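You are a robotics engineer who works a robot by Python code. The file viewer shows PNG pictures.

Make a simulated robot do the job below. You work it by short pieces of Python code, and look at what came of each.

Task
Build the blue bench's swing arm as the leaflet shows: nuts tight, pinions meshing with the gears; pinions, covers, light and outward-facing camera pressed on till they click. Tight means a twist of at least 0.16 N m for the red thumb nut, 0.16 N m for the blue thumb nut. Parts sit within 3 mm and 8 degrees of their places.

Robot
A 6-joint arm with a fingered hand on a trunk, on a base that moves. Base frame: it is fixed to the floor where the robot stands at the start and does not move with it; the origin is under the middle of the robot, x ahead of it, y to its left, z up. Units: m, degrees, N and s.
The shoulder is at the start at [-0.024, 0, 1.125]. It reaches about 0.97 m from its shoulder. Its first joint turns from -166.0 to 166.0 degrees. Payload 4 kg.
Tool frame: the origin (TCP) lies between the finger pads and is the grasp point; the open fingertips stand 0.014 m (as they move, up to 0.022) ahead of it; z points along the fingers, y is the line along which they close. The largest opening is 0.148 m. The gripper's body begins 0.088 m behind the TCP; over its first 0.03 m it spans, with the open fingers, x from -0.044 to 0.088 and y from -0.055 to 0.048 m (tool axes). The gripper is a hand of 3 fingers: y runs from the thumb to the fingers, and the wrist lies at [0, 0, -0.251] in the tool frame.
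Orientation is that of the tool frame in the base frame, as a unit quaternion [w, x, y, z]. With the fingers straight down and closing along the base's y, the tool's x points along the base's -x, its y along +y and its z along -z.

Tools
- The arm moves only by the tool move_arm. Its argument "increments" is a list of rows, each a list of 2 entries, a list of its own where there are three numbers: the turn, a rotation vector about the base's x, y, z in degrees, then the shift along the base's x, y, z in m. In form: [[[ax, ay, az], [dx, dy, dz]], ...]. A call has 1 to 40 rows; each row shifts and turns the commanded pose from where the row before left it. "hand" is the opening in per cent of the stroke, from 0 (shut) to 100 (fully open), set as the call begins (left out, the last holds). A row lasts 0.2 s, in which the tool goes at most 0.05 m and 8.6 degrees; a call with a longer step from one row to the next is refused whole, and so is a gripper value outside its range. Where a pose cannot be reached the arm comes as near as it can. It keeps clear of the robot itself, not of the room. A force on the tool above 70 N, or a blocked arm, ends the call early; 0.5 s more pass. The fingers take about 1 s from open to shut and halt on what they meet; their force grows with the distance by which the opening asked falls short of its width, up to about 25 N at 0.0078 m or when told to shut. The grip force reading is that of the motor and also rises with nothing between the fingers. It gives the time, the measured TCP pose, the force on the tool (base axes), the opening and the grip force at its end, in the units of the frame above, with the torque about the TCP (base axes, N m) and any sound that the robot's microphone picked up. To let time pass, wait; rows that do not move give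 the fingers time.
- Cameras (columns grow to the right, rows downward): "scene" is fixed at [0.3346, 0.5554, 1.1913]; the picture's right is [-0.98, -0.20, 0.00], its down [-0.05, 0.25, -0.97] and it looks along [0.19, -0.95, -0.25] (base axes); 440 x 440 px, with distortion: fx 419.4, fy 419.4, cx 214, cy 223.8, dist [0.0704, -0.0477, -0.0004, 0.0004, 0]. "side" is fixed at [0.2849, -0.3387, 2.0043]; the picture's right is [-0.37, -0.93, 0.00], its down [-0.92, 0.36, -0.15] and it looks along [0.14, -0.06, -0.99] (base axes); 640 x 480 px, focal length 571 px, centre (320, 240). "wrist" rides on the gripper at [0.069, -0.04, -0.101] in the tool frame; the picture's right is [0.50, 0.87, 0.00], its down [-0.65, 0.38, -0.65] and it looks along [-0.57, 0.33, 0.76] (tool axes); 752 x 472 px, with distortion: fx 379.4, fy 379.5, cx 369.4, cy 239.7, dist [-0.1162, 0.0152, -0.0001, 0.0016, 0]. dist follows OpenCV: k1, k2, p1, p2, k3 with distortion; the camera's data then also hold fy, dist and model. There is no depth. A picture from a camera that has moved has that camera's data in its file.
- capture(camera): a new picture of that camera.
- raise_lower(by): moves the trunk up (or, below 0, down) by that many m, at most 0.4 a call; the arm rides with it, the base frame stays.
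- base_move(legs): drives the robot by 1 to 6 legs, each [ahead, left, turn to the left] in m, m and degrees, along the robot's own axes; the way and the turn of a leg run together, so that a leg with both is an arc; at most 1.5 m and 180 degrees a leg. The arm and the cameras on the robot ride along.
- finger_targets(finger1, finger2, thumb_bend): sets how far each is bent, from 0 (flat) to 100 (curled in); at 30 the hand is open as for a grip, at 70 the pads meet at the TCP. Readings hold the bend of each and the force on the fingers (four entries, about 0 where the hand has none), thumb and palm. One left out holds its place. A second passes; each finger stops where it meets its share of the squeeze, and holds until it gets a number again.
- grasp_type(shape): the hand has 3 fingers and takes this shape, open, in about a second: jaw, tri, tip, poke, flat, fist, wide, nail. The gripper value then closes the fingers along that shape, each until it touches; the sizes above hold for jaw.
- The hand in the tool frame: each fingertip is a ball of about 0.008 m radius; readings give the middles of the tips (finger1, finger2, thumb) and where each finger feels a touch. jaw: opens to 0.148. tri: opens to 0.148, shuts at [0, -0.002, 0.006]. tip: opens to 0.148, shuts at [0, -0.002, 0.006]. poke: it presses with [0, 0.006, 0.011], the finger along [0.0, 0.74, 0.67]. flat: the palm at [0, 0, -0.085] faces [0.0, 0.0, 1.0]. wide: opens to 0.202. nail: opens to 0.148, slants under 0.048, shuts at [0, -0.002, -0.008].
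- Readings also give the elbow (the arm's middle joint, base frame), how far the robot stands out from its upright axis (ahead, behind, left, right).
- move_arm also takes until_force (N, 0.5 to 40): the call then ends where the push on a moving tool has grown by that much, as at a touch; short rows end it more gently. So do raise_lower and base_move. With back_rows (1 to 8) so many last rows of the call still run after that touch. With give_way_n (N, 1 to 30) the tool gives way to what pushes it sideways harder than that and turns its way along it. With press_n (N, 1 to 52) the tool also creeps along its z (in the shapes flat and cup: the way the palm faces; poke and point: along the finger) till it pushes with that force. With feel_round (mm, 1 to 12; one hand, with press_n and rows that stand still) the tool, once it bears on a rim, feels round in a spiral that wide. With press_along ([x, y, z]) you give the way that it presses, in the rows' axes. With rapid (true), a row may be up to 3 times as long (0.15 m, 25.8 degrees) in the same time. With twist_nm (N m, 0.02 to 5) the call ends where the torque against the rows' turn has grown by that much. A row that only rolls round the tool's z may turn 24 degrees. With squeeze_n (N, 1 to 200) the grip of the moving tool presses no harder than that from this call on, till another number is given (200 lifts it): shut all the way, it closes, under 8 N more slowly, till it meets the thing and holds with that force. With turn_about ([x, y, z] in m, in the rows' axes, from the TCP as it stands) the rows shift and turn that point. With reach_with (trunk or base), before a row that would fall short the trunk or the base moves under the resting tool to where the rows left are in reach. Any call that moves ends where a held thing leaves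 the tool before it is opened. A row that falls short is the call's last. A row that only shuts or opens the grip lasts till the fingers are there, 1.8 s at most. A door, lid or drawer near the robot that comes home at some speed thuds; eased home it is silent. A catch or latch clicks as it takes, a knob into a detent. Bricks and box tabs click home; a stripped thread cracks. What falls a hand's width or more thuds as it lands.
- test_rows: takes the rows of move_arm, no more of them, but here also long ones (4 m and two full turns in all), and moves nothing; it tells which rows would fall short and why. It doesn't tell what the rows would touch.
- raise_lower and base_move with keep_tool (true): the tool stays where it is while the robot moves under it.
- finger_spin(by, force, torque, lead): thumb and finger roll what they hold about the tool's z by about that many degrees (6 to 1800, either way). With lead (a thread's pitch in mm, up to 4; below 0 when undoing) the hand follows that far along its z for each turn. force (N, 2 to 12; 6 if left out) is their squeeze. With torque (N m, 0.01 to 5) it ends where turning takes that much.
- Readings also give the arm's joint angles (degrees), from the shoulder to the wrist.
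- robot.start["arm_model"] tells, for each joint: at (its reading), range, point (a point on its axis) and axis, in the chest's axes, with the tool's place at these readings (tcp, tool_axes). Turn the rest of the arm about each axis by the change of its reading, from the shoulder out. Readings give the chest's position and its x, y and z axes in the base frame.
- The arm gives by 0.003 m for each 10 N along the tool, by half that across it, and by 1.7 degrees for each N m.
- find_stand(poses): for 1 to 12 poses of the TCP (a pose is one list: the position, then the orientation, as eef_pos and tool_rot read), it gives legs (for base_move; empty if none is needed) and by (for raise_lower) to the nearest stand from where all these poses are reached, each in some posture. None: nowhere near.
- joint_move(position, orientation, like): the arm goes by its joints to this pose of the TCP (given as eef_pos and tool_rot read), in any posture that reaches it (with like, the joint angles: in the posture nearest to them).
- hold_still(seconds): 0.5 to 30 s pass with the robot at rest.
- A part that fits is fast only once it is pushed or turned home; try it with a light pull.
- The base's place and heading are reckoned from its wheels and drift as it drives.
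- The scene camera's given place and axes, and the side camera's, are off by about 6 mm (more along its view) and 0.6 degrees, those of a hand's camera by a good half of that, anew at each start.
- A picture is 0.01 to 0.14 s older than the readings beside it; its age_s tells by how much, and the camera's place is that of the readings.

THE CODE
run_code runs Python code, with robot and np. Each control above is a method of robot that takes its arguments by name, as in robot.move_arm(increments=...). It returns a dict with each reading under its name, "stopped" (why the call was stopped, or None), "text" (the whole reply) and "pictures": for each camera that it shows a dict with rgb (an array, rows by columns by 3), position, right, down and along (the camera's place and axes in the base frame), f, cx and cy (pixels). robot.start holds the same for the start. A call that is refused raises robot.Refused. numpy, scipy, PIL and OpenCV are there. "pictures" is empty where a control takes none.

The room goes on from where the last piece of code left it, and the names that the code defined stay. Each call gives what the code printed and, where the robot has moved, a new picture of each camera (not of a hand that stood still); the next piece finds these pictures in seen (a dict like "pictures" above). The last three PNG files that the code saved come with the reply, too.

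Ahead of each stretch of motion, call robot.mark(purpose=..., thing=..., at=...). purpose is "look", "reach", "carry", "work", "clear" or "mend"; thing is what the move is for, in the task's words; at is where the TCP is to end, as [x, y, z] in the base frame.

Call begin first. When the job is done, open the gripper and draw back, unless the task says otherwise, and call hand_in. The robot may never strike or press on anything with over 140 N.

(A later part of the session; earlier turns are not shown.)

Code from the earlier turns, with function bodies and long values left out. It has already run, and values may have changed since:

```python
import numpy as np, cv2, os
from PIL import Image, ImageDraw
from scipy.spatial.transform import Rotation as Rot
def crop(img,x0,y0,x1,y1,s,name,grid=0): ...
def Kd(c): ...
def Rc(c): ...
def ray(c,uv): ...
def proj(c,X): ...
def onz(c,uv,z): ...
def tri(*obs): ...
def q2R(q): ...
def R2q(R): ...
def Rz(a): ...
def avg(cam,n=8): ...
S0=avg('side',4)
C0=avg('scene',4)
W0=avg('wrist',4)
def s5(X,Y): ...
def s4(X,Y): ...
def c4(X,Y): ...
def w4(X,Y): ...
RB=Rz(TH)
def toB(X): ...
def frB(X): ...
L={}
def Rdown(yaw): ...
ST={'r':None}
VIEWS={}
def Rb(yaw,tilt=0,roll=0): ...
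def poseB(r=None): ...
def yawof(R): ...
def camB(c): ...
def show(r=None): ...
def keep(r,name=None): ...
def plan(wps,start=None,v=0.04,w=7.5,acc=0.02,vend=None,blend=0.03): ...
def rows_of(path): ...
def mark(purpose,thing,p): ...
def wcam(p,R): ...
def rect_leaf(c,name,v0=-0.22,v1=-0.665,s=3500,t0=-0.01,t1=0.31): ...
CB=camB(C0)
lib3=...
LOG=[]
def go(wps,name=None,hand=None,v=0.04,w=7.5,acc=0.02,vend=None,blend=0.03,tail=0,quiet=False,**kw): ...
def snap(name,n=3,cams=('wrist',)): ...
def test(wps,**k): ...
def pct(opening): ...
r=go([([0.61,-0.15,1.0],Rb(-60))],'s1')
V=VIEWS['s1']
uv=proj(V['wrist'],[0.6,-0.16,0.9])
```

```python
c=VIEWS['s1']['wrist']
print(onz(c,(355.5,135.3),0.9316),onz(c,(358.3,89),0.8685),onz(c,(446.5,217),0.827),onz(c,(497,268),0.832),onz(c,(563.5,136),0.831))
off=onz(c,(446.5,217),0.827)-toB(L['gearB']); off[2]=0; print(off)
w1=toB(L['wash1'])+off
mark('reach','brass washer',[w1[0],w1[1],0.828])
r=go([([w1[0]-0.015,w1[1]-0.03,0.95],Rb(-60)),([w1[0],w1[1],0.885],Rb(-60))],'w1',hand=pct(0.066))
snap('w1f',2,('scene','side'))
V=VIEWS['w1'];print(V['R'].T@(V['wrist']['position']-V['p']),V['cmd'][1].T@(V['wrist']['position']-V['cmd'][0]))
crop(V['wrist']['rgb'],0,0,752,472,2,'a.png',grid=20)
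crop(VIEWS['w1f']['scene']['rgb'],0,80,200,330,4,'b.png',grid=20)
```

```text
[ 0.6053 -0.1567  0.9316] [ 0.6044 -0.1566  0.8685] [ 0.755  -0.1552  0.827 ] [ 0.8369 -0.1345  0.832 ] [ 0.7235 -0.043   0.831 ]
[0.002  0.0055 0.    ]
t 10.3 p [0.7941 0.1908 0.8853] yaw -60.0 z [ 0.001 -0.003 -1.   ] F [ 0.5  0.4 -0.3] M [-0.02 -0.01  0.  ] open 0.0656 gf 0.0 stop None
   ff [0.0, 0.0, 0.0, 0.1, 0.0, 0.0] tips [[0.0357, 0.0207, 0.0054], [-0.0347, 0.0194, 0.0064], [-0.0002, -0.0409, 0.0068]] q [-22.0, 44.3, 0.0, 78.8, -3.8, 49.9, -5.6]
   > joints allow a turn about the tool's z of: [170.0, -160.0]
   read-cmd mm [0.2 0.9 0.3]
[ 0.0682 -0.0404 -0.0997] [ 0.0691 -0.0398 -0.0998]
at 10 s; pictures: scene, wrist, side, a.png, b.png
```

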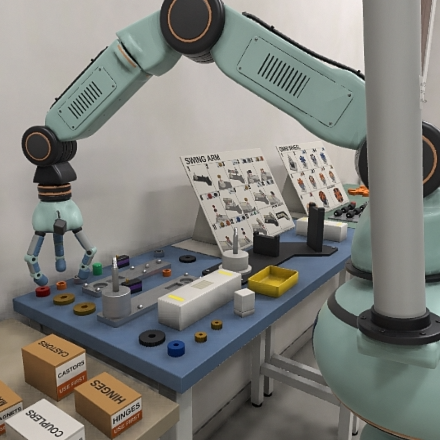

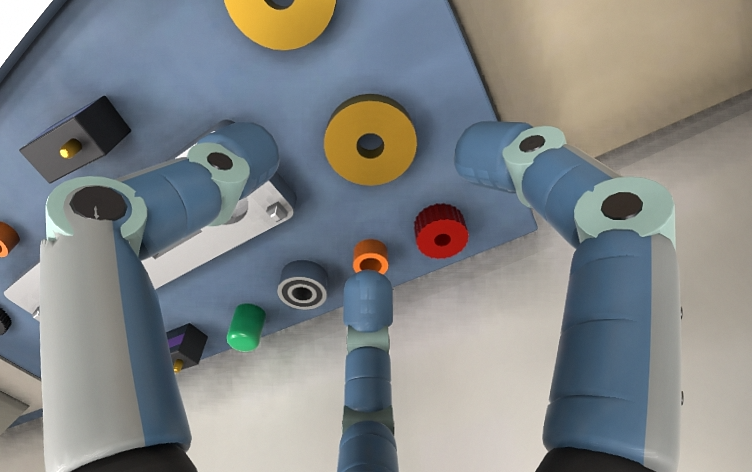

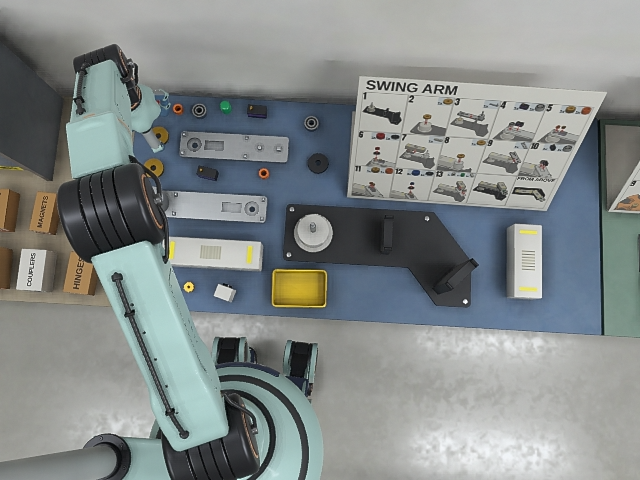

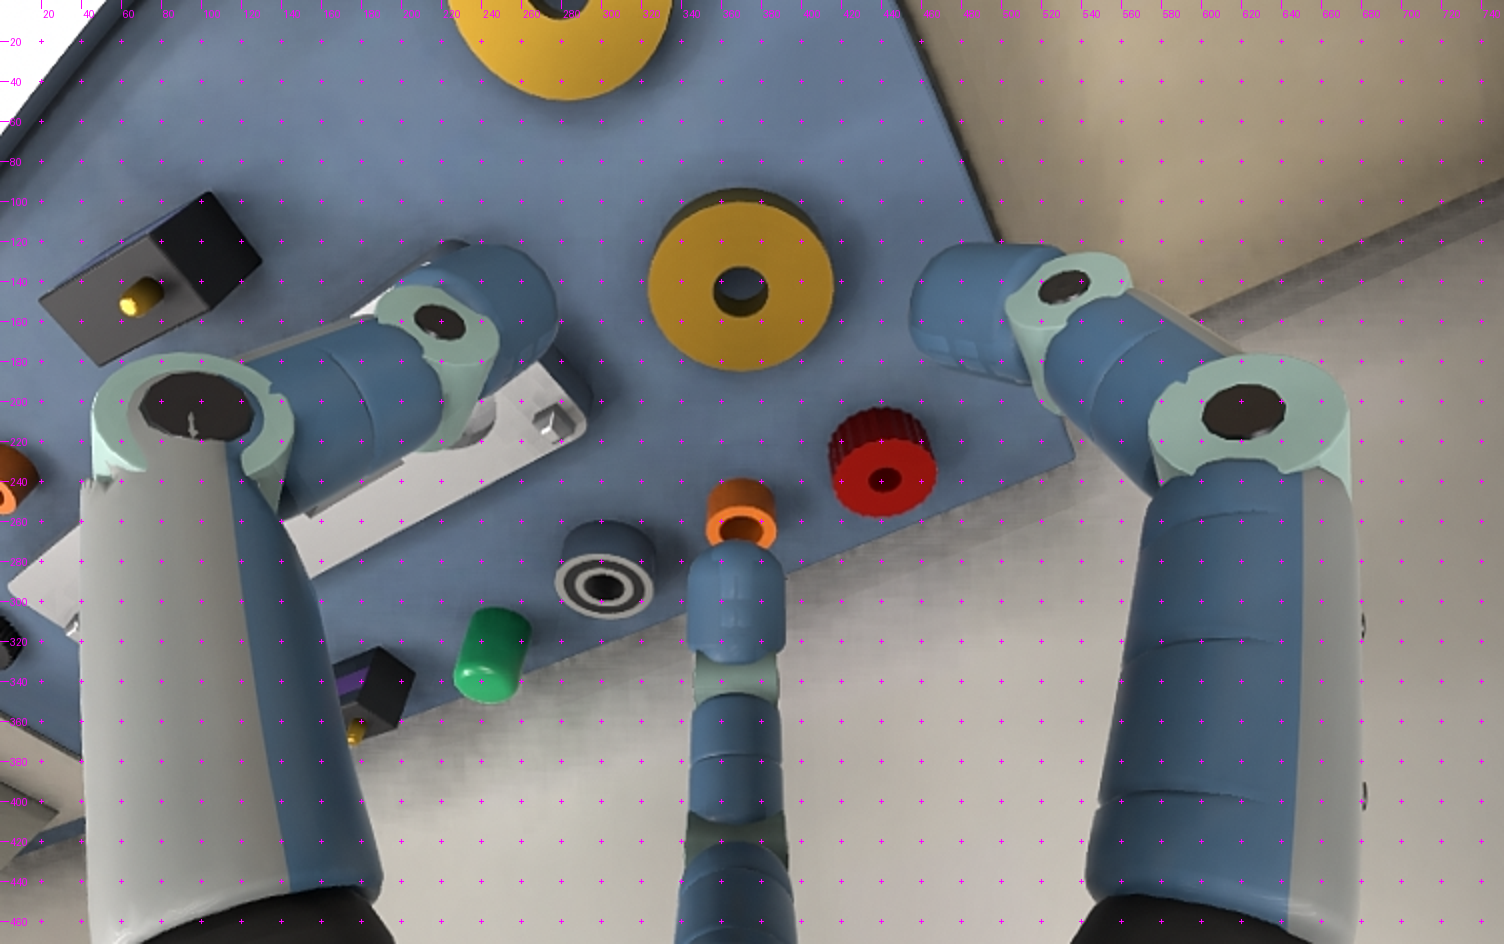

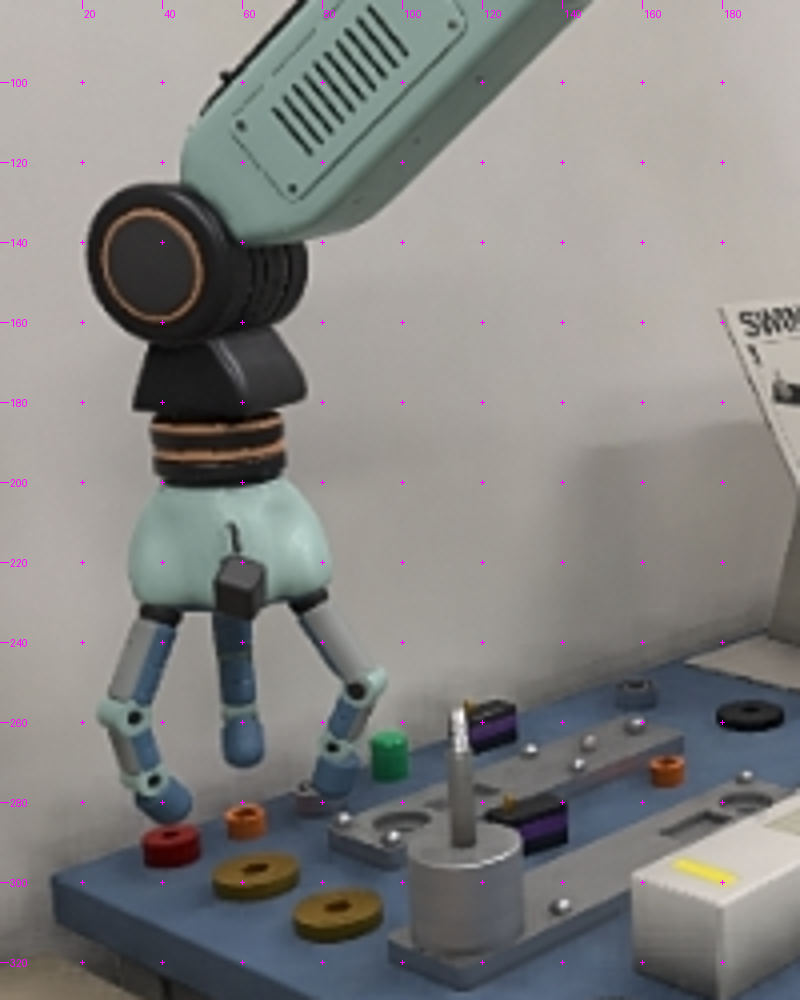

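```python
lib4=r'''
from scipy.ndimage import map_coordinates, gaussian_filter1d
from scipy.optimize import least_squares
def samp(img,uv):
    return np.stack([map_coordinates(img[...,k].astype(np.float32),[uv[...,1],uv[...,0]],order=3,mode='nearest') for k in range(3)],-1)
def edges(c,P,N,win):
    "P: 3D points, N: 3D normals; search along the image normal within +-win px; returns uv, strength"
    uv=proj(c,P); T=np.cross(N,[0,0,1.]) if N.ndim==2 else None
    t=proj(c,P+1e-4*T)-uv; t/=np.linalg.norm(t,axis=1,keepdims=True); n=np.c_[-t[:,1],t[:,0]]
    sg=np.sign(((proj(c,P+1e-4*N)-uv)*n).sum(1)); n*=sg[:,None]
    s=np.arange(-win-1,win+1.01,0.2)
    G=samp(c['rgb'],uv[:,None,:]+s[None,:,None]*n[:,None,:])
    g=np.linalg.norm(gaussian_filter1d(G,2.5,axis=1,order=1),axis=2)/0.2
    g[:,:5]=0;g[:,-5:]=0
    k=(g*np.exp(-0.5*(s/(win*1.2))**2)).argmax(1); i=np.arange(len(k))
    for _ in range(6):
        k=np.where(g[i,np.minimum(k+1,len(s)-1)]>g[i,k],k+1,np.where(g[i,np.maximum(k-1,0)]>g[i,k],k-1,k))
    a,b,d=g[i,k-1],g[i,k],g[i,np.minimum(k+1,len(s)-1)]
    o=np.clip(0.5*(a-d)/np.minimum(a-2*b+d,-1e-6),-1,1)
    H,W=c['rgb'].shape[:2]; e=uv+(s[k]+0.2*o)[:,None]*n
    ok=(k>5)&(k<len(s)-6)&(e[:,0]>1)&(e[:,0]<W-2)&(e[:,1]>1)&(e[:,1]<H-2)
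    return e,b*ok
def circ(c,C,r,win=4,fixr=False,arc=None,thr=4,it=3,n=90):
    "fit a level circle at height C[2]; arc: (from,to) degrees counted from the direction away from the camera"
    C=np.array(C,float); d=C-c['position']; a0=np.arctan2(d[1],d[0])
    an=a0+(np.linspace(0,2*np.pi,n,endpoint=False) if arc is None else np.radians(np.linspace(arc[0],arc[1],n)))
    N=np.c_[np.cos(an),np.sin(an),0*an]; mmpx=np.linalg.norm(d)/c['f']
    for j in range(it):
        e,g=edges(c,C+r*N,N,win if j==0 else max(1.5,win/2/j)); ok=g>thr
        if ok.sum()<8: return None
        X=onz(c,e[ok],C[2])[:,:2]
        f=lambda x:(np.linalg.norm(X-x[:2],axis=1)-(r if fixr else x[2]))/mmpx
        best=None
        for sc in (1.0,0.3):
            best=least_squares(f,[C[0],C[1],r] if best is None else best.x,loss='cauchy',f_scale=sc,x_scale=1e-3)
        C[:2]=best.x[:2]; r=r if fixr else best.x[2]
    res=f(best.x); inl=np.abs(res)<0.6
    return dict(C=C,r=r,uv=proj(c,C),e=e[ok],inl=inl,q=inl.sum()/n,rms=float(np.sqrt((res[inl]**2).mean())) if inl.any() else 9,cam=c)
def tiles(fits,name,size=260,cols=5):
    ims=[]
    for lab,f in fits:
        if f is None: continue
        c=f['cam']; an=np.linspace(0,2*np.pi,100); P=proj(c,f['C']+f['r']*np.c_[np.cos(an),np.sin(an),0*an])
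        h=int(max(np.ptp(P[:,0]),np.ptp(P[:,1]))*0.8+5); x0,y0=int(f['uv'][0])-h,int(f['uv'][1])-h; s=size/(2*h)
        im=Image.fromarray(c['rgb']).crop((x0,y0,x0+2*h,y0+2*h)).resize((size,size),Image.BICUBIC); d=ImageDraw.Draw(im)
        for x,y in P[::2]: d.point(((x-x0+.5)*s,(y-y0+.5)*s),fill=(0,255,0)); d.point(((x-x0+.5)*s+1,(y-y0+.5)*s),fill=(0,255,0))
        x,y=f['uv']; d.ellipse([(x-x0+.5)*s-1.5,(y-y0+.5)*s-1.5,(x-x0+.5)*s+1.5,(y-y0+.5)*s+1.5],fill=(255,0,255))
        d.text((2,2),'%s r%.2f q%.2f'%(lab,f['r']*1000,f['q']),fill=(255,255,0)); ims.append(im)
    cols=min(cols,len(ims)); out=Image.new('RGB',(cols*size,((len(ims)-1)//cols+1)*size))
    for i,im in enumerate(ims): out.paste(im,((i%cols)*size,(i//cols)*size))
    out.save(name)
def ortho(c,C,half,name=None,s=10,grid=5,hv=None):
    "level view at height C[2]: up=+u, right=-v; s px per mm"
    hv=hv or half
    uu,vv=np.meshgrid(C[0]+half-(np.arange(int(2*half*1000*s))+.5)/s/1000,C[1]+hv-(np.arange(int(2*hv*1000*s))+.5)/s/1000,indexing='ij')
    uv=proj(c,np.c_[uu.ravel(),vv.ravel(),np.full(uu.size,C[2])]).reshape(uu.shape+(2,)).astype(np.float32)
    im=Image.fromarray(cv2.remap(c['rgb'],uv[...,0],uv[...,1],cv2.INTER_CUBIC)); d=ImageDraw.Draw(im)
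    if grid:
        us=range(int(np.ceil((C[0]-half)*1000/grid))*grid,int((C[0]+half)*1000),grid); vs=range(int(np.ceil((C[1]-hv)*1000/grid))*grid,int((C[1]+hv)*1000),grid)
        for u in us:
            Y=((C[0]+half)*1000-u)*s; d.text((1,Y-5),str(u),fill=(255,255,0))
            for v in vs:
                X=((C[1]+hv)*1000-v)*s; d.line([(X-2,Y),(X+2,Y)],fill=(255,0,255)); d.line([(X,Y-2),(X,Y+2)],fill=(255,0,255))
        for v in vs: d.text((((C[1]+hv)*1000-v)*s-8,1),str(v),fill=(255,255,0))
    if name: im.save(name)
    return im
def hcat(ims,name):
    out=Image.new('RGB',(sum(i.width for i in ims),max(i.height for i in ims))); x=0
    for i in ims: out.paste(i,(x,0)); x+=i.width
    out.save(name)
'''
open('lib4.py','w').write(lib4); exec(lib4)
VIEWS['w0']={'wrist':camB(W0)}
RAD=dict(wash1=0.021,wash2=0.021,red=0.015,blue=0.014,gearB=0.022,gearA=0.022,sp1=0.01,sp2=0.01,brg1=0.014,brg2=0.014,pin1=0.01,pin2=0.01,hub1=0.03)
ZT={k:toB(L[k])[2] for k in RAD if k in L}; ZT['hub1']=0.8685
g={('w1','wash1'):(370,143),('w1','wash2'):(279,-3),('w1','red'):(441.5,239),('w1','sp1'):(370,264),('w1','brg1'):(301.5,292.5),
('s1','gearB'):(446.5,217),('s1','brg2'):(497,268),('s1','sp2'):(563.5,136),('s1','hub1'):(358.3,89),
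('b0','gearB'):(410,288.5),('b0','brg2'):(392,323.5),('b0','sp2'):(476.5,302),('b0','brg1'):(490.5,362.5),('b0','sp1'):(506,367.5),('b0','red'):(521,373),('b0','wash1'):(541,355.5),('b0','wash2'):(569,337.5),('b0','hub1'):(477.5,241),
('w0','gearB'):(180.8,256.2),('w0','brg2'):w4(157,749),('w0','sp2'):w4(513,768),('w0','brg1'):w4(555,1033),('w0','sp1'):w4(621,1073),('w0','red'):w4(677,1111),('w0','wash1'):w4(761,1064),('w0','wash2'):w4(873,1024),('w0','hub1'):w4(486,516),('w0','blue'):w4(1333,860),('w0','pin1'):w4(1286,778),('w0','pin2'):w4(1216,712)}
FIT={}
for (vn,k),uv in g.items():
    c=VIEWS[vn]['wrist']; FIT[vn,k]=circ(c,onz(c,uv,ZT[k]),RAD[k],win=4 if vn in('w1','s1') else 2)
    f=FIT[vn,k]
    if f: print(vn,k,f['C'],'%.2f %.2f %.2f'%(f['r']*1000,f['q'],f['rms']))
tiles([(a+b,f) for (a,b),f in FIT.items()],'a.png',size=230,cols=6)
```

```text
w1 wash1 [0.7938 0.1901 0.8276] 21.06 1.00 0.13
w1 wash2 [0.7223 0.1927 0.8278] 21.05 0.46 0.11
w1 red [0.8581 0.1974 0.8324] 13.71 0.96 0.29
w1 sp1 [0.8573 0.1538 0.8308] 10.05 0.77 0.15
w1 brg1 [0.8555 0.1075 0.8321] 13.79 0.54 0.30
s1 gearB [ 0.7533 -0.1558  0.8268] 23.61 0.49 0.31
s1 brg2 [ 0.8389 -0.1353  0.8322] 11.83 0.56 0.29
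s1 sp2 [ 0.7249 -0.0432  0.8307] 10.05 1.00 0.10
s1 hub1 [ 0.6041 -0.1563  0.8685] 31.54 0.90 0.18
b0 gearB [ 0.7587 -0.1582  0.8268] 21.93 0.84 0.22
b0 brg2 [ 0.844  -0.1387  0.8322] 14.01 0.68 0.27
b0 sp2 [ 0.7266 -0.0473  0.8307] 8.24 0.82 0.26
b0 brg1 [0.8538 0.1001 0.8321] 10.87 0.68 0.26
b0 sp1 [0.8568 0.1488 0.8308] 8.38 0.73 0.24
b0 red [0.86   0.1951 0.8324] 13.66 0.87 0.20
b0 wash1 [0.7951 0.1874 0.8276] 20.57 1.00 0.15
b0 wash2 [0.7239 0.1893 0.8278] 20.69 0.77 0.20
b0 hub1 [ 0.6059 -0.159   0.8685] 31.64 0.94 0.15
w0 gearB [ 0.7513 -0.162   0.8268] 21.93 0.87 0.24
w0 brg2 [ 0.8383 -0.1423  0.8322] 12.23 0.88 0.11
w0 sp2 [ 0.7217 -0.0491  0.8307] 10.17 1.00 0.14
w0 brg1 [0.8473 0.0953 0.8321] 11.27 0.64 0.29
w0 sp1 [0.8514 0.1432 0.8308] 8.18 0.80 0.17
w0 red [0.8553 0.1886 0.8324] 13.52 0.84 0.15
w0 wash1 [0.7913 0.182  0.8276] 20.44 1.00 0.15
w0 wash2 [0.7201 0.185  0.8278] 20.54 0.76 0.16
w0 hub1 [ 0.5991 -0.1613  0.8685] 31.58 0.93 0.16
w0 blue [0.4769 0.1915 0.833 ] 13.62 0.91 0.18
w0 pin1 [0.4697 0.1373 0.8288] 9.49 1.00 0.15
w0 pin2 [0.4735 0.0867 0.8287] 9.59 0.99 0.21
at 10 s; pictures: a.png
```

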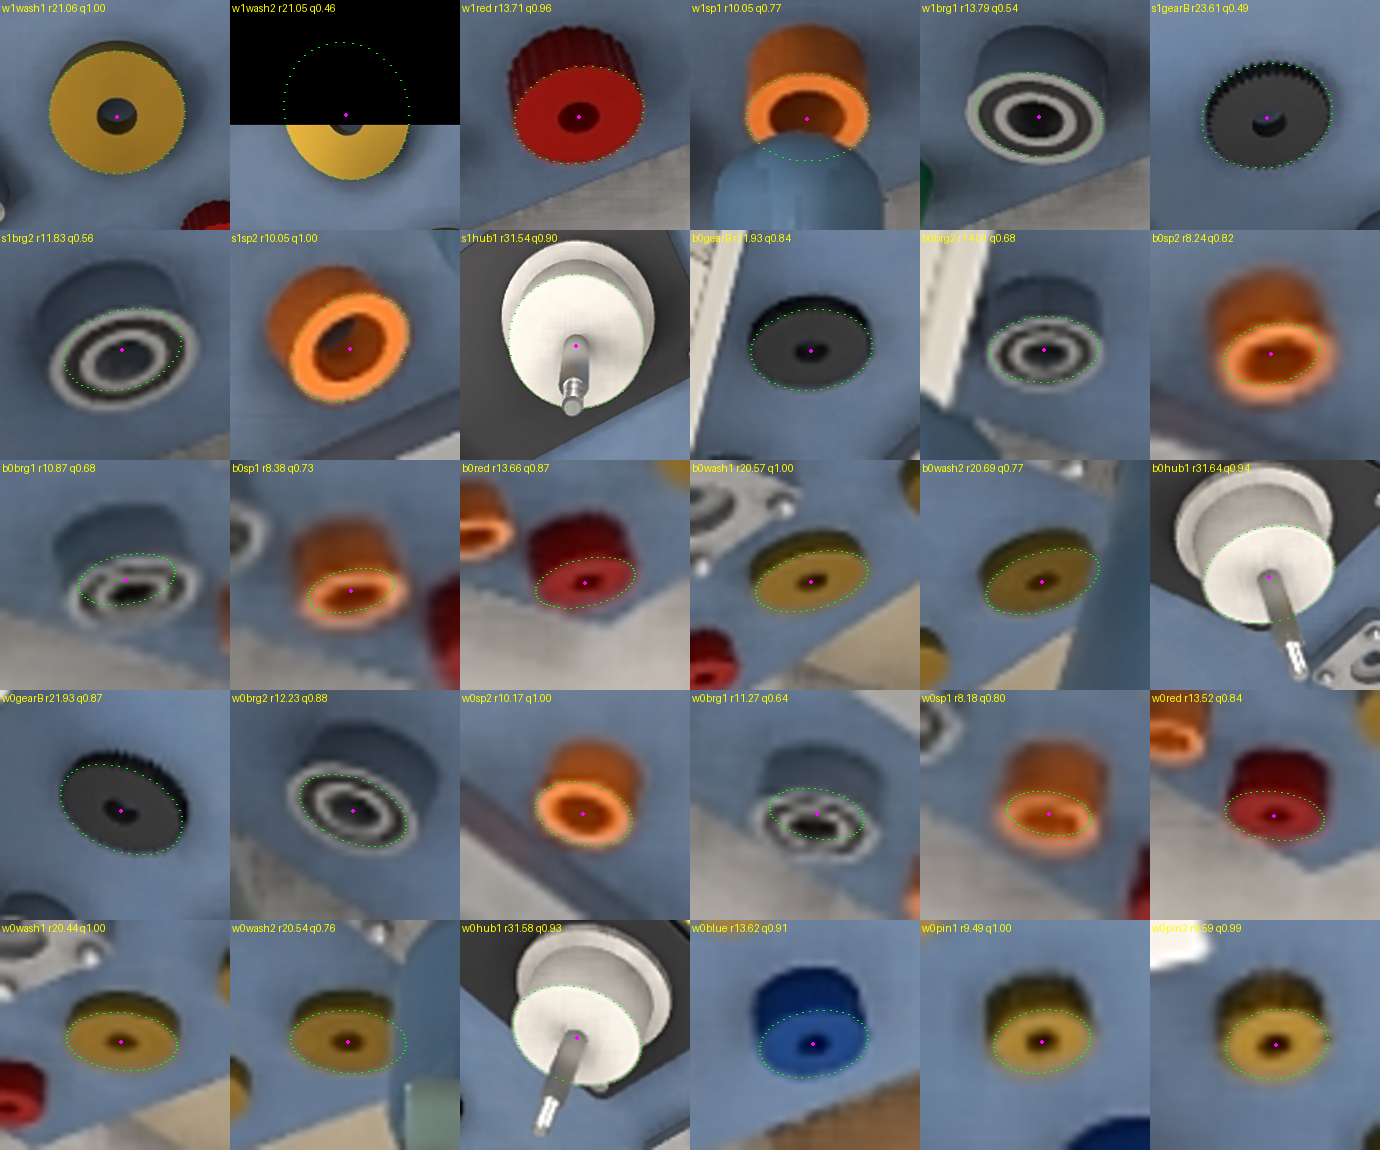

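```python
w1=FIT['w1','wash1']['C'].copy()
mark('reach','brass washer',[w1[0],w1[1],0.832])
r=go([([w1[0],w1[1],0.839],None)],hand=pct(0.058))
r=go([([w1[0],w1[1],0.826],None)],v=0.0012,acc=0.0012,vend=0.0012,until_force=2.5)
snap('w1d',3,('wrist','scene'))
crop(VIEWS['w1d']['wrist']['rgb'],180,80,560,360,3,'a.png',grid=20)
crop(VIEWS['w1d']['scene']['rgb'],20,240,120,330,8,'b.png',grid=20)
```

```text
t 11.3 p [0.7928 0.1906 0.8385] yaw -60.0 z [ 0.  0. -1.] F [-0.2 -0.1 -0.7] M [-0.05 -0.02  0.02] open 0.0571 gf 0.1 stop None
   ff [0.0, 0.0, 0.0, 0.0, 0.1, 0.0] tips [[0.0311, 0.0184, 0.0063], [-0.0307, 0.0182, 0.0062], [0.0002, -0.0374, 0.0062]] q [-21.9, 48.7, 0.0, 78.8, -4.0, 45.6, -5.3]
   > joints allow a turn about the tool's z of: [170.0, -160.0]
   read-cmd mm [-1.   0.5 -0.5]
t 13.1 p [0.795  0.1895 0.8354] yaw -60.0 z [ 0.  0. -1.] F [-1.1 -0.8  0.6] M [ 0.01  0.   -0.04] open 0.058 gf 0.1 stop stopped in row 7: the force on the tool changed by as much as was asked; the commanded pose now lies on the row's line, as far along as the tool got
   ff [0.3, 0.0, 0.1, 0.1, 0.0, 0.0] tips [[0.0321, 0.0189, 0.0056], [-0.0319, 0.0179, 0.0058], [0.0002, -0.0374, 0.0062]] q [-21.7, 49.1, 0.0, 78.6, -4.0, 45.3, -5.6]
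   > touch: [[0.033, 0.0149, 0.0145], -, -]
   > joints allow a turn about the tool's z of: [170.0, -160.0]
   > stopped in row 7: the force on the tool changed by as much as was asked; the commanded pose now lies on the row's line, as far along as the tool got
   read-cmd mm [0. 0. 0.]
at 13 s; pictures: scene, wrist, side, a.png, b.png
```

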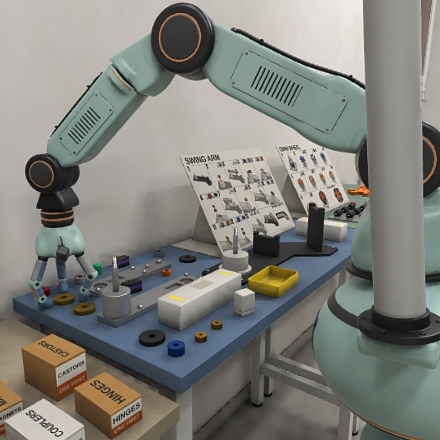

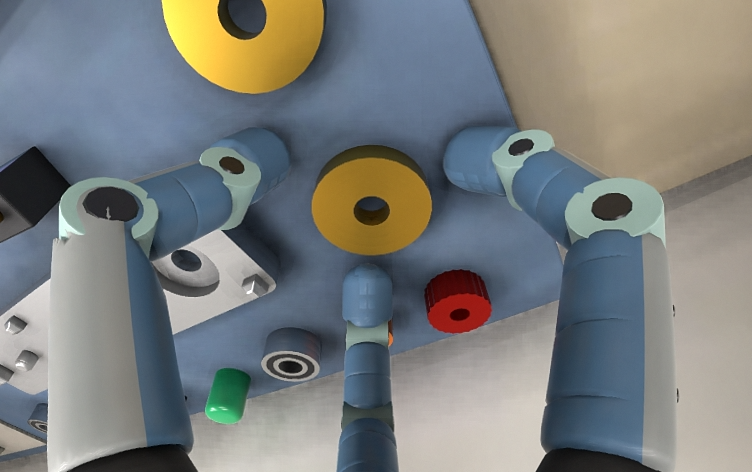

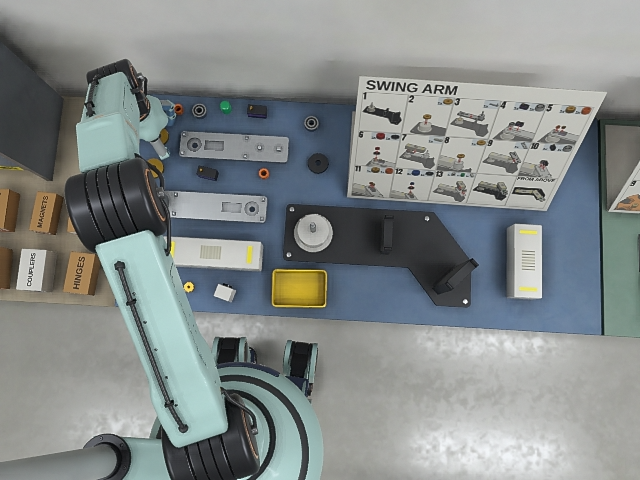

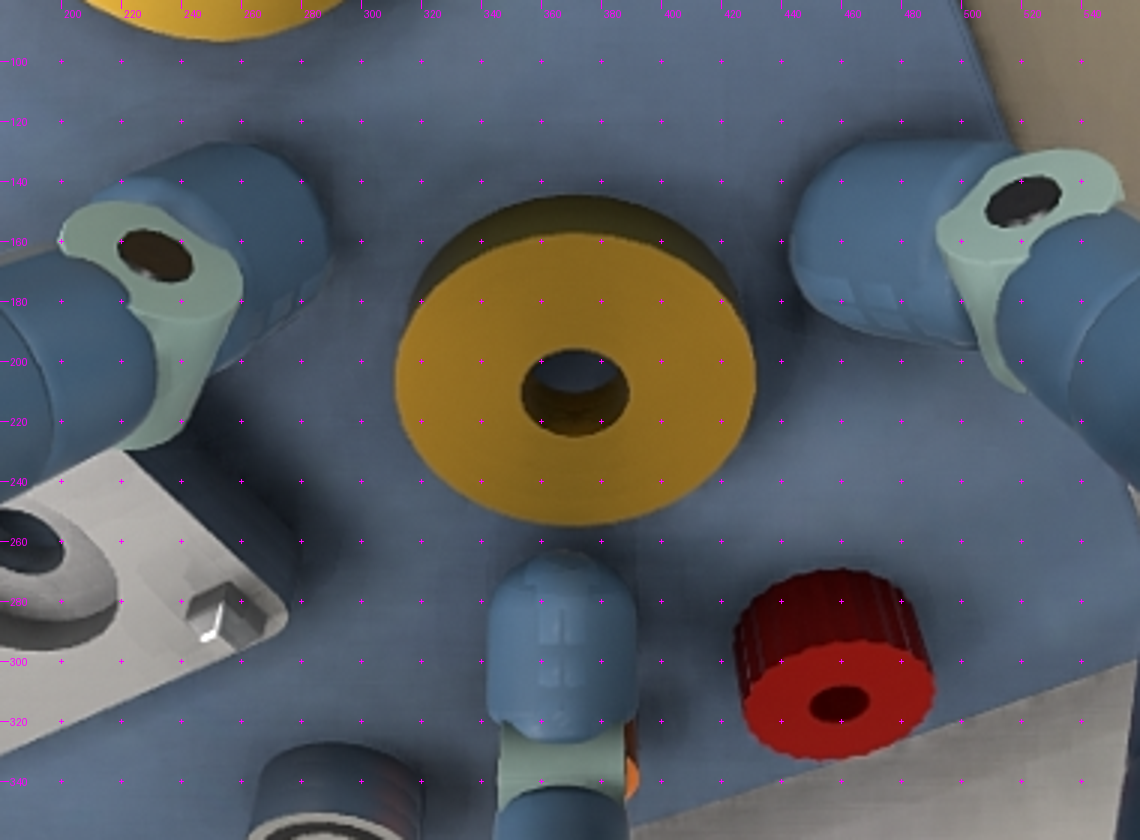

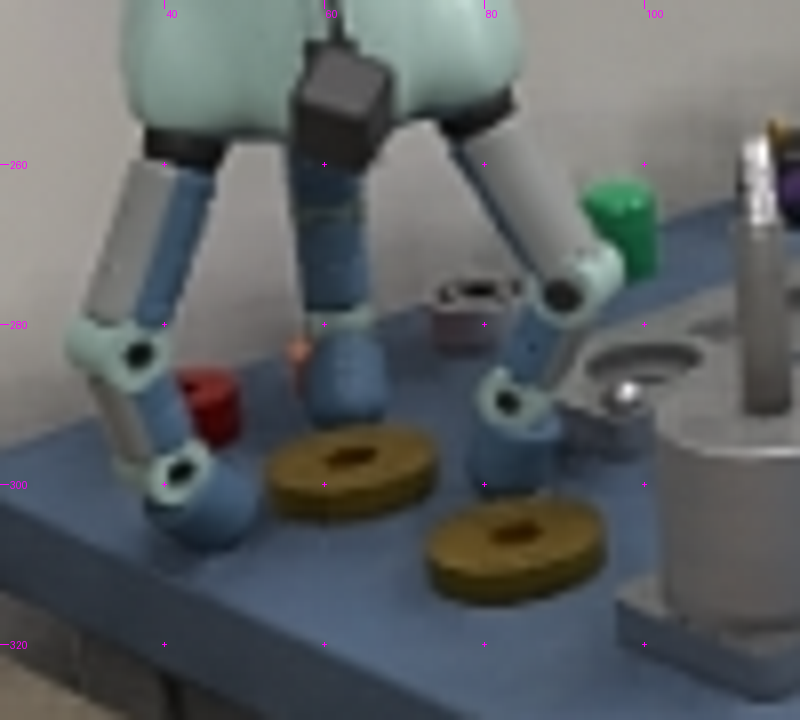

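```python
Z3=[[0,0,0],[0,0,0]]
def grip(sq,hand=0,n=1,name=None,**kw):
    r=robot.move_arm(increments=[Z3]*n,hand=hand,squeeze_n=sq,**kw); keep(r); show(r)
    if name: snap(name)
    return r
mark('reach','brass washer',ST['cmd'][0])
r=grip(12,name='w1g')
crop(VIEWS['w1g']['wrist']['rgb'],180,80,560,360,3,'a.png',grid=20)
```

```text
t 14.6 p [0.795  0.1897 0.835 ] yaw -60.0 z [ 0.001 -0.003 -1.   ] F [-0.3  0.5  0. ] M [0.   0.01 0.  ] open 0.0361 gf 12.1 stop None
   ff [10.4, 10.5, 0.0, 0.1, 10.4, 0.1] tips [[0.0231, 0.0127, 0.0043], [-0.0219, 0.014, 0.0058], [0.0, -0.0239, 0.0046]] q [-21.7, 49.1, 0.0, 78.5, -4.0, 45.3, -5.5]
   > mean force: [0.24, 0.0, 0.26]
   > touch: [[0.0191, 0.0099, 0.0054], [-0.0187, 0.0089, 0.0061], [-0.0002, -0.0198, 0.0058]]
   > joints allow a turn about the tool's z of: [170.0, -160.0]
at 15 s; pictures: scene, wrist, side, a.png
```

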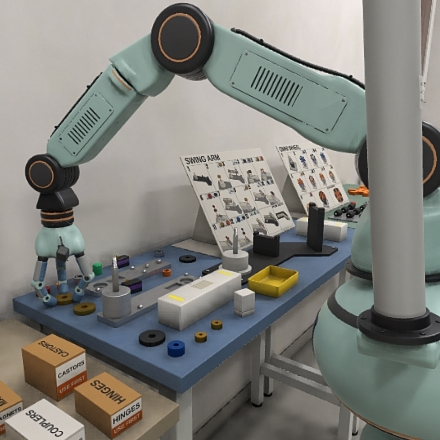

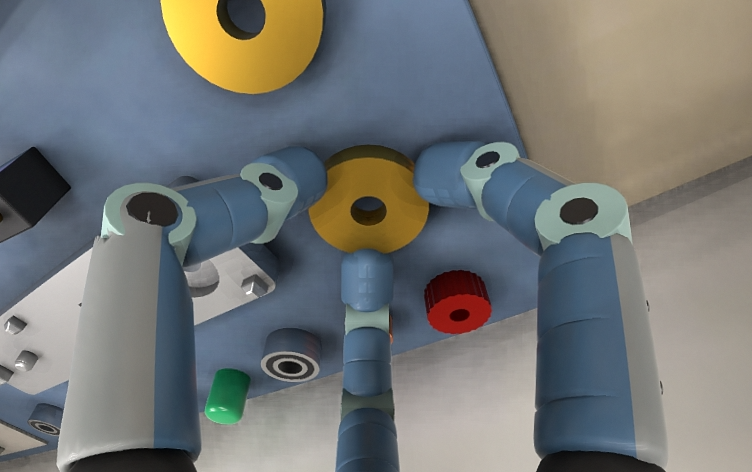

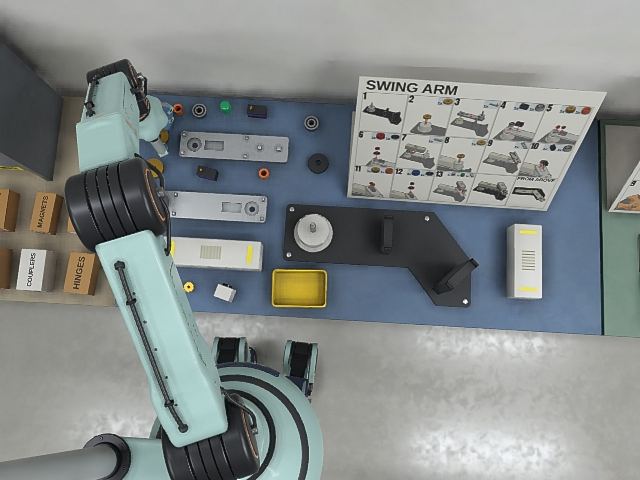

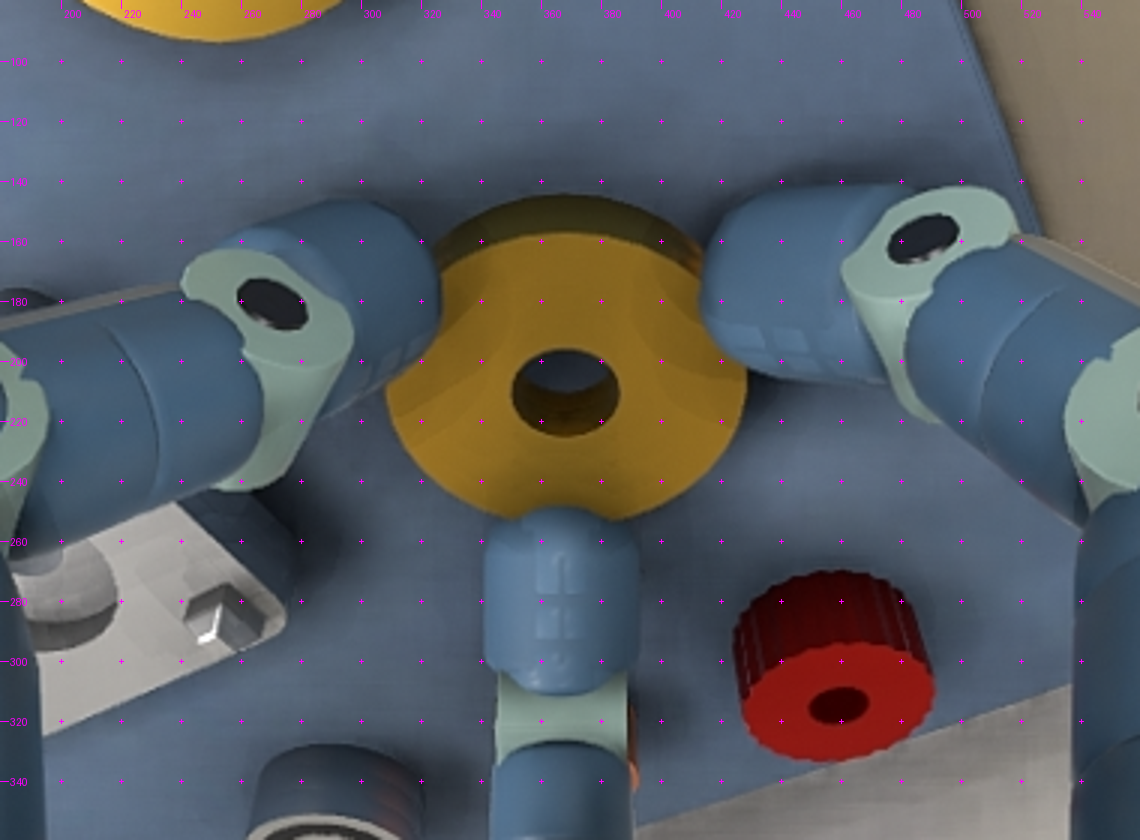

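```python
SH1=np.array([0.6045,-0.1565,0.933])
p=ST['cmd'][0]
mark('carry','brass washer',[SH1[0],SH1[1],0.884])
r=go([([p[0],p[1],0.90],None),([0.70,0.0,0.985],None),([SH1[0],SH1[1],0.985],None),([SH1[0],SH1[1],0.962],None)],'w1h',acc=0.008,vend=0.008)
crop(VIEWS['w1h']['wrist']['rgb'],220,30,520,300,4,'a.png',grid=20)
```

```text
t 17.2 p [0.7023 0.0075 0.9794] yaw -60.0 z [ 0.003  0.003 -1.   ] F [ 0.2  0.9 -0.9] M [-0.04 -0.01  0.03] open 0.0133 gf 0.2 stop stopped in row 11: the held thing left the tool; the commanded pose is now the measured one
   ff [0.1, 0.0, 0.1, 0.0, 0.1, 0.0] tips [[0.0118, 0.0074, 0.0068], [-0.0119, 0.007, 0.0055], [0.0002, -0.0156, 0.0066]] q [-4.9, 18.0, 0.0, 109.2, -0.6, 44.9, -24.7]
   > joints allow a turn about the tool's z of: [190.0, -140.0]
   > heard: thud
   > stopped in row 11: the held thing left the tool; the commanded pose is now the measured one
   read-cmd mm [0. 0. 0.]
at 17 s; pictures: scene, wrist, side, a.png
```

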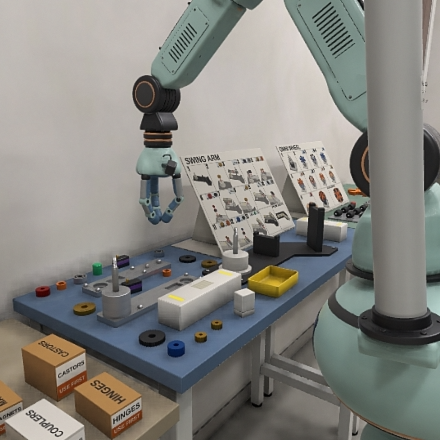

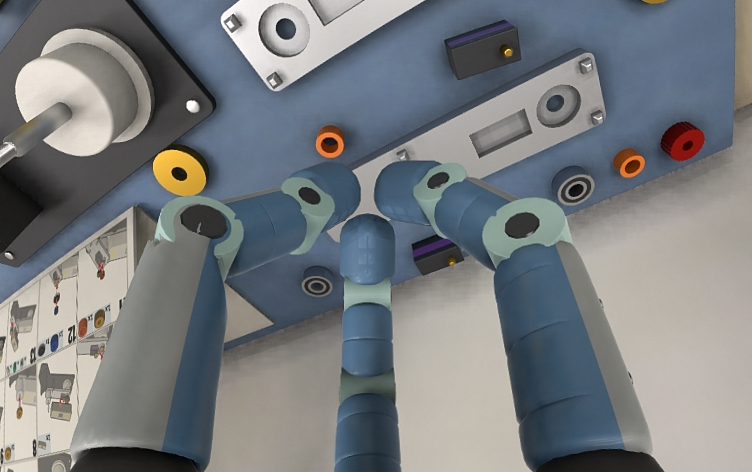

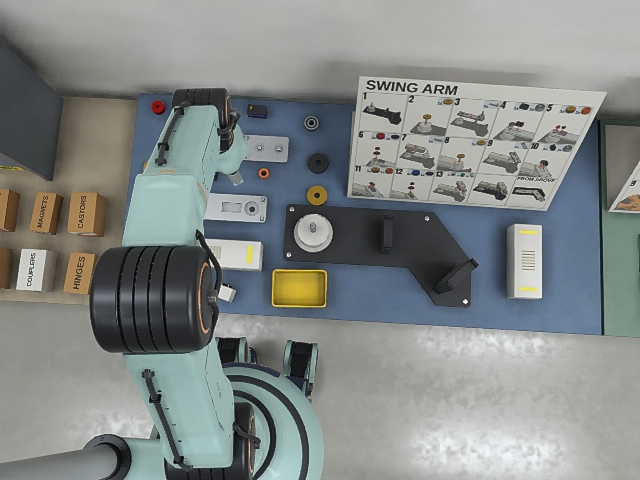

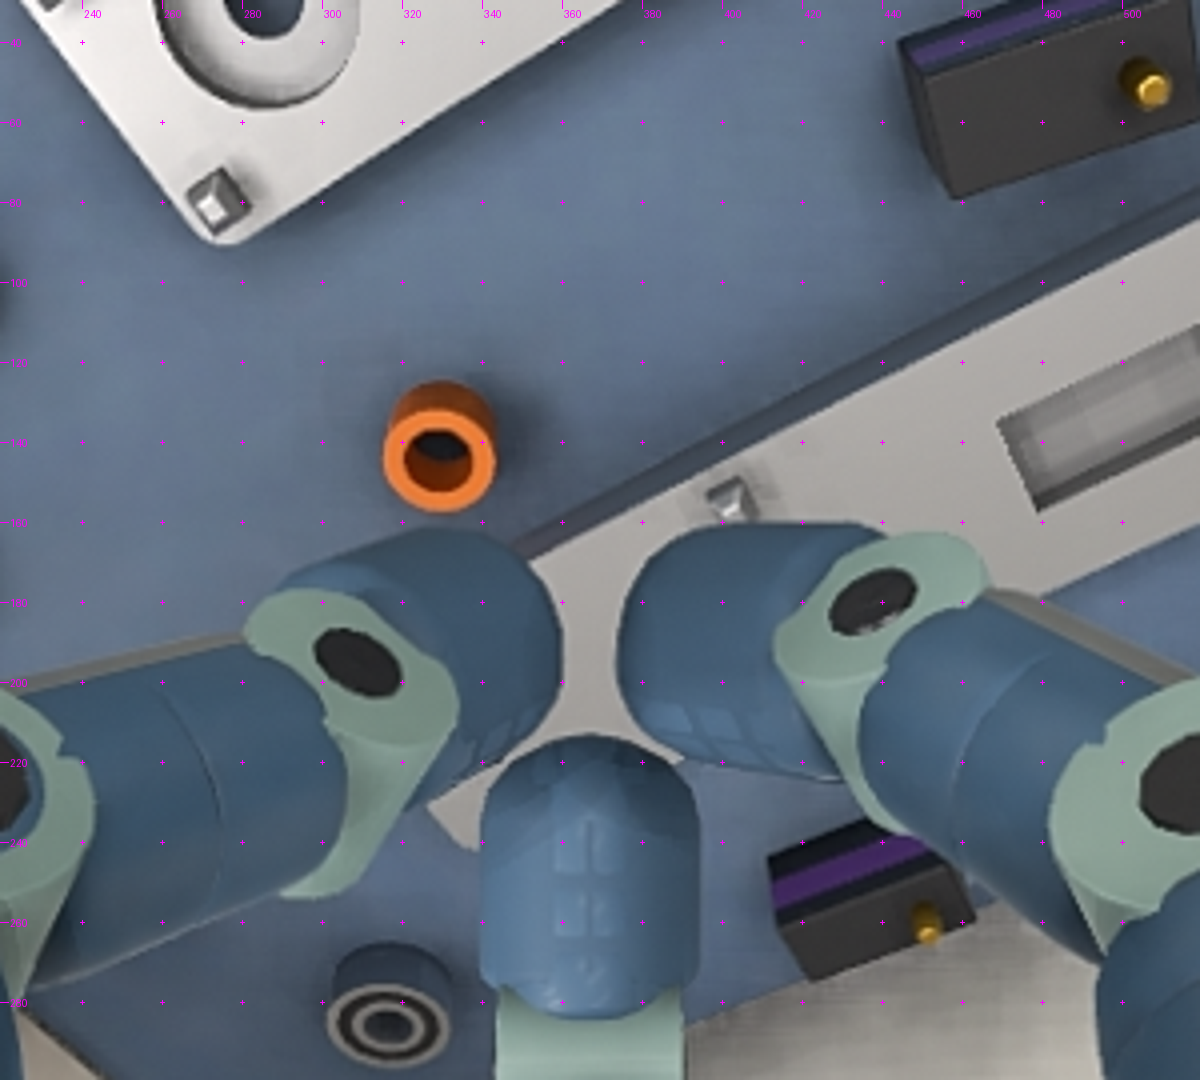

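```python
V=snap('w1h',3,('wrist','side','scene'))
c=V['wrist']
f=circ(c,onz(c,(179.5,173.5),0.8285),0.021); print(f['C'],f['r'],f['q'])
FIT['w1h','washD']=f
print('plate edge',onz(c,(213,112),0.826),onz(c,(150,160),0.826),onz(c,(193,106),0.828),'leaf corner',onz(c,(135,207),0.8205))
c=VIEWS['s1']['wrist'];print('plate edge s1',onz(c,(460,113),0.826),onz(c,(258,213),0.826),'leaf',onz(c,(344,190.5),0.8205))
d=np.abs(V['scene']['rgb'].astype(int)-C0['rgb']).max(2).clip(0,80)*3
hcat([crop(V['scene']['rgb'],0,220,300,380,3,None),crop(np.dstack([d]*3),0,220,300,380,2,None)],'a.png')
crop(V['wrist']['rgb'],0,0,380,300,3,'b.png',grid=20)
```

```text
[ 0.687  -0.1597  0.8285] 0.02106264367903672 0.9777777777777777
plate edge [ 0.6652 -0.1018  0.826 ] [ 0.6665 -0.1726  0.826 ] [ 0.654  -0.1098  0.828 ] leaf corner [ 0.6911 -0.2274  0.8205]
plate edge s1 [ 0.6695 -0.1081  0.826 ] [ 0.6661 -0.3017  0.826 ] leaf [ 0.6881 -0.223   0.8205]
at 17 s; pictures: a.png, b.png
```

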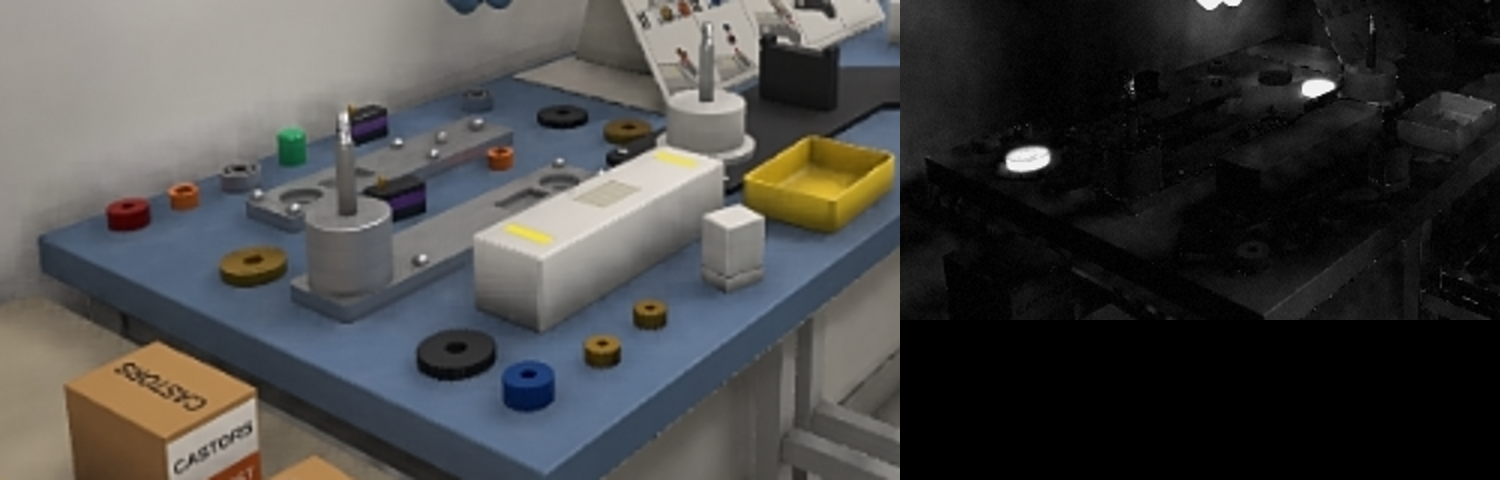

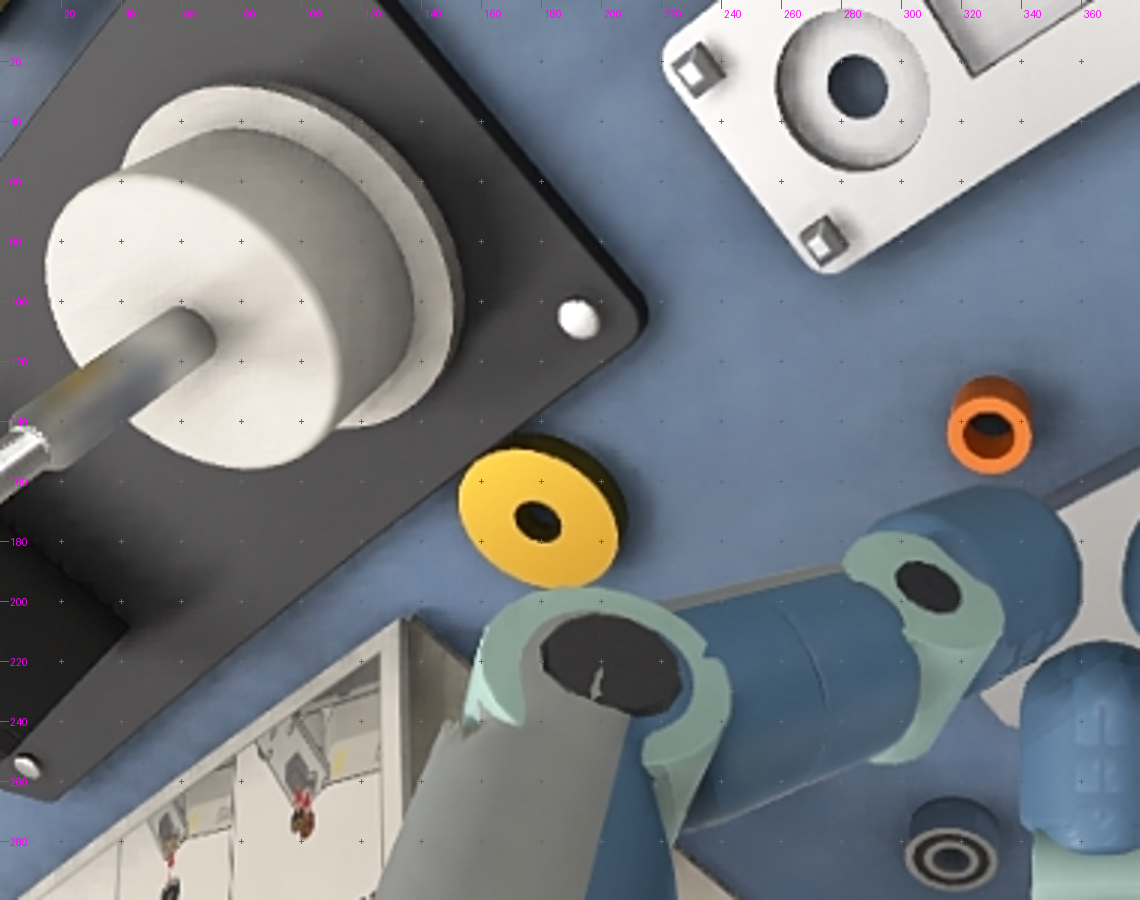

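```python
mark('mend','brass washer',ST['cmd'][0])
r=keep(robot.grasp_type(shape='nail')); print(r['text'])
V=snap('nail',2,('wrist','scene'))
crop(V['scene']['rgb'],100,130,220,250,8,'a.png',grid=20)
```

```text
t: 18.4
eef_pos: [0.6371, -0.2909, 0.9798]
tool_rot: [0.002, 0.674, 0.739, 0.004]
wrist_force: [-0.3, 0.6, 0.5]
moment: [-0.03, -0.01, -0.02]
opening: 0.1404
gripper_force: 0.1
shape: nail
bend: [31.0, 32.0, 32.0]
finger forces: [0.1, 0.0, 0.0, 0.0, 0.0, 0.1]
fingertips: [[0.0677, 0.04, 0.007], [-0.0679, 0.0391, 0.0073], [0.0, -0.0794, 0.0062]]
joint angles: [-4.9, 18.0, 0.0, 109.2, -0.6, 44.8, -24.8]
elbow: [0.3768, -0.2029, 1.4466]
trunk travel left (down, up): [-0.275, 0.042]
robot x, y, heading: [0.2171, -0.1382, -24.9]
stands out: [0.524, 0.278, 0.353, 0.26]
chest position: [0.1681, -0.1185, 1.1283]
chest axes: [[0.8996, -0.4162, -0.1322], [0.4199, 0.9076, 0.0], [0.12, -0.0555, 0.9912]]
at 18 s; pictures: scene, wrist, side, a.png
```

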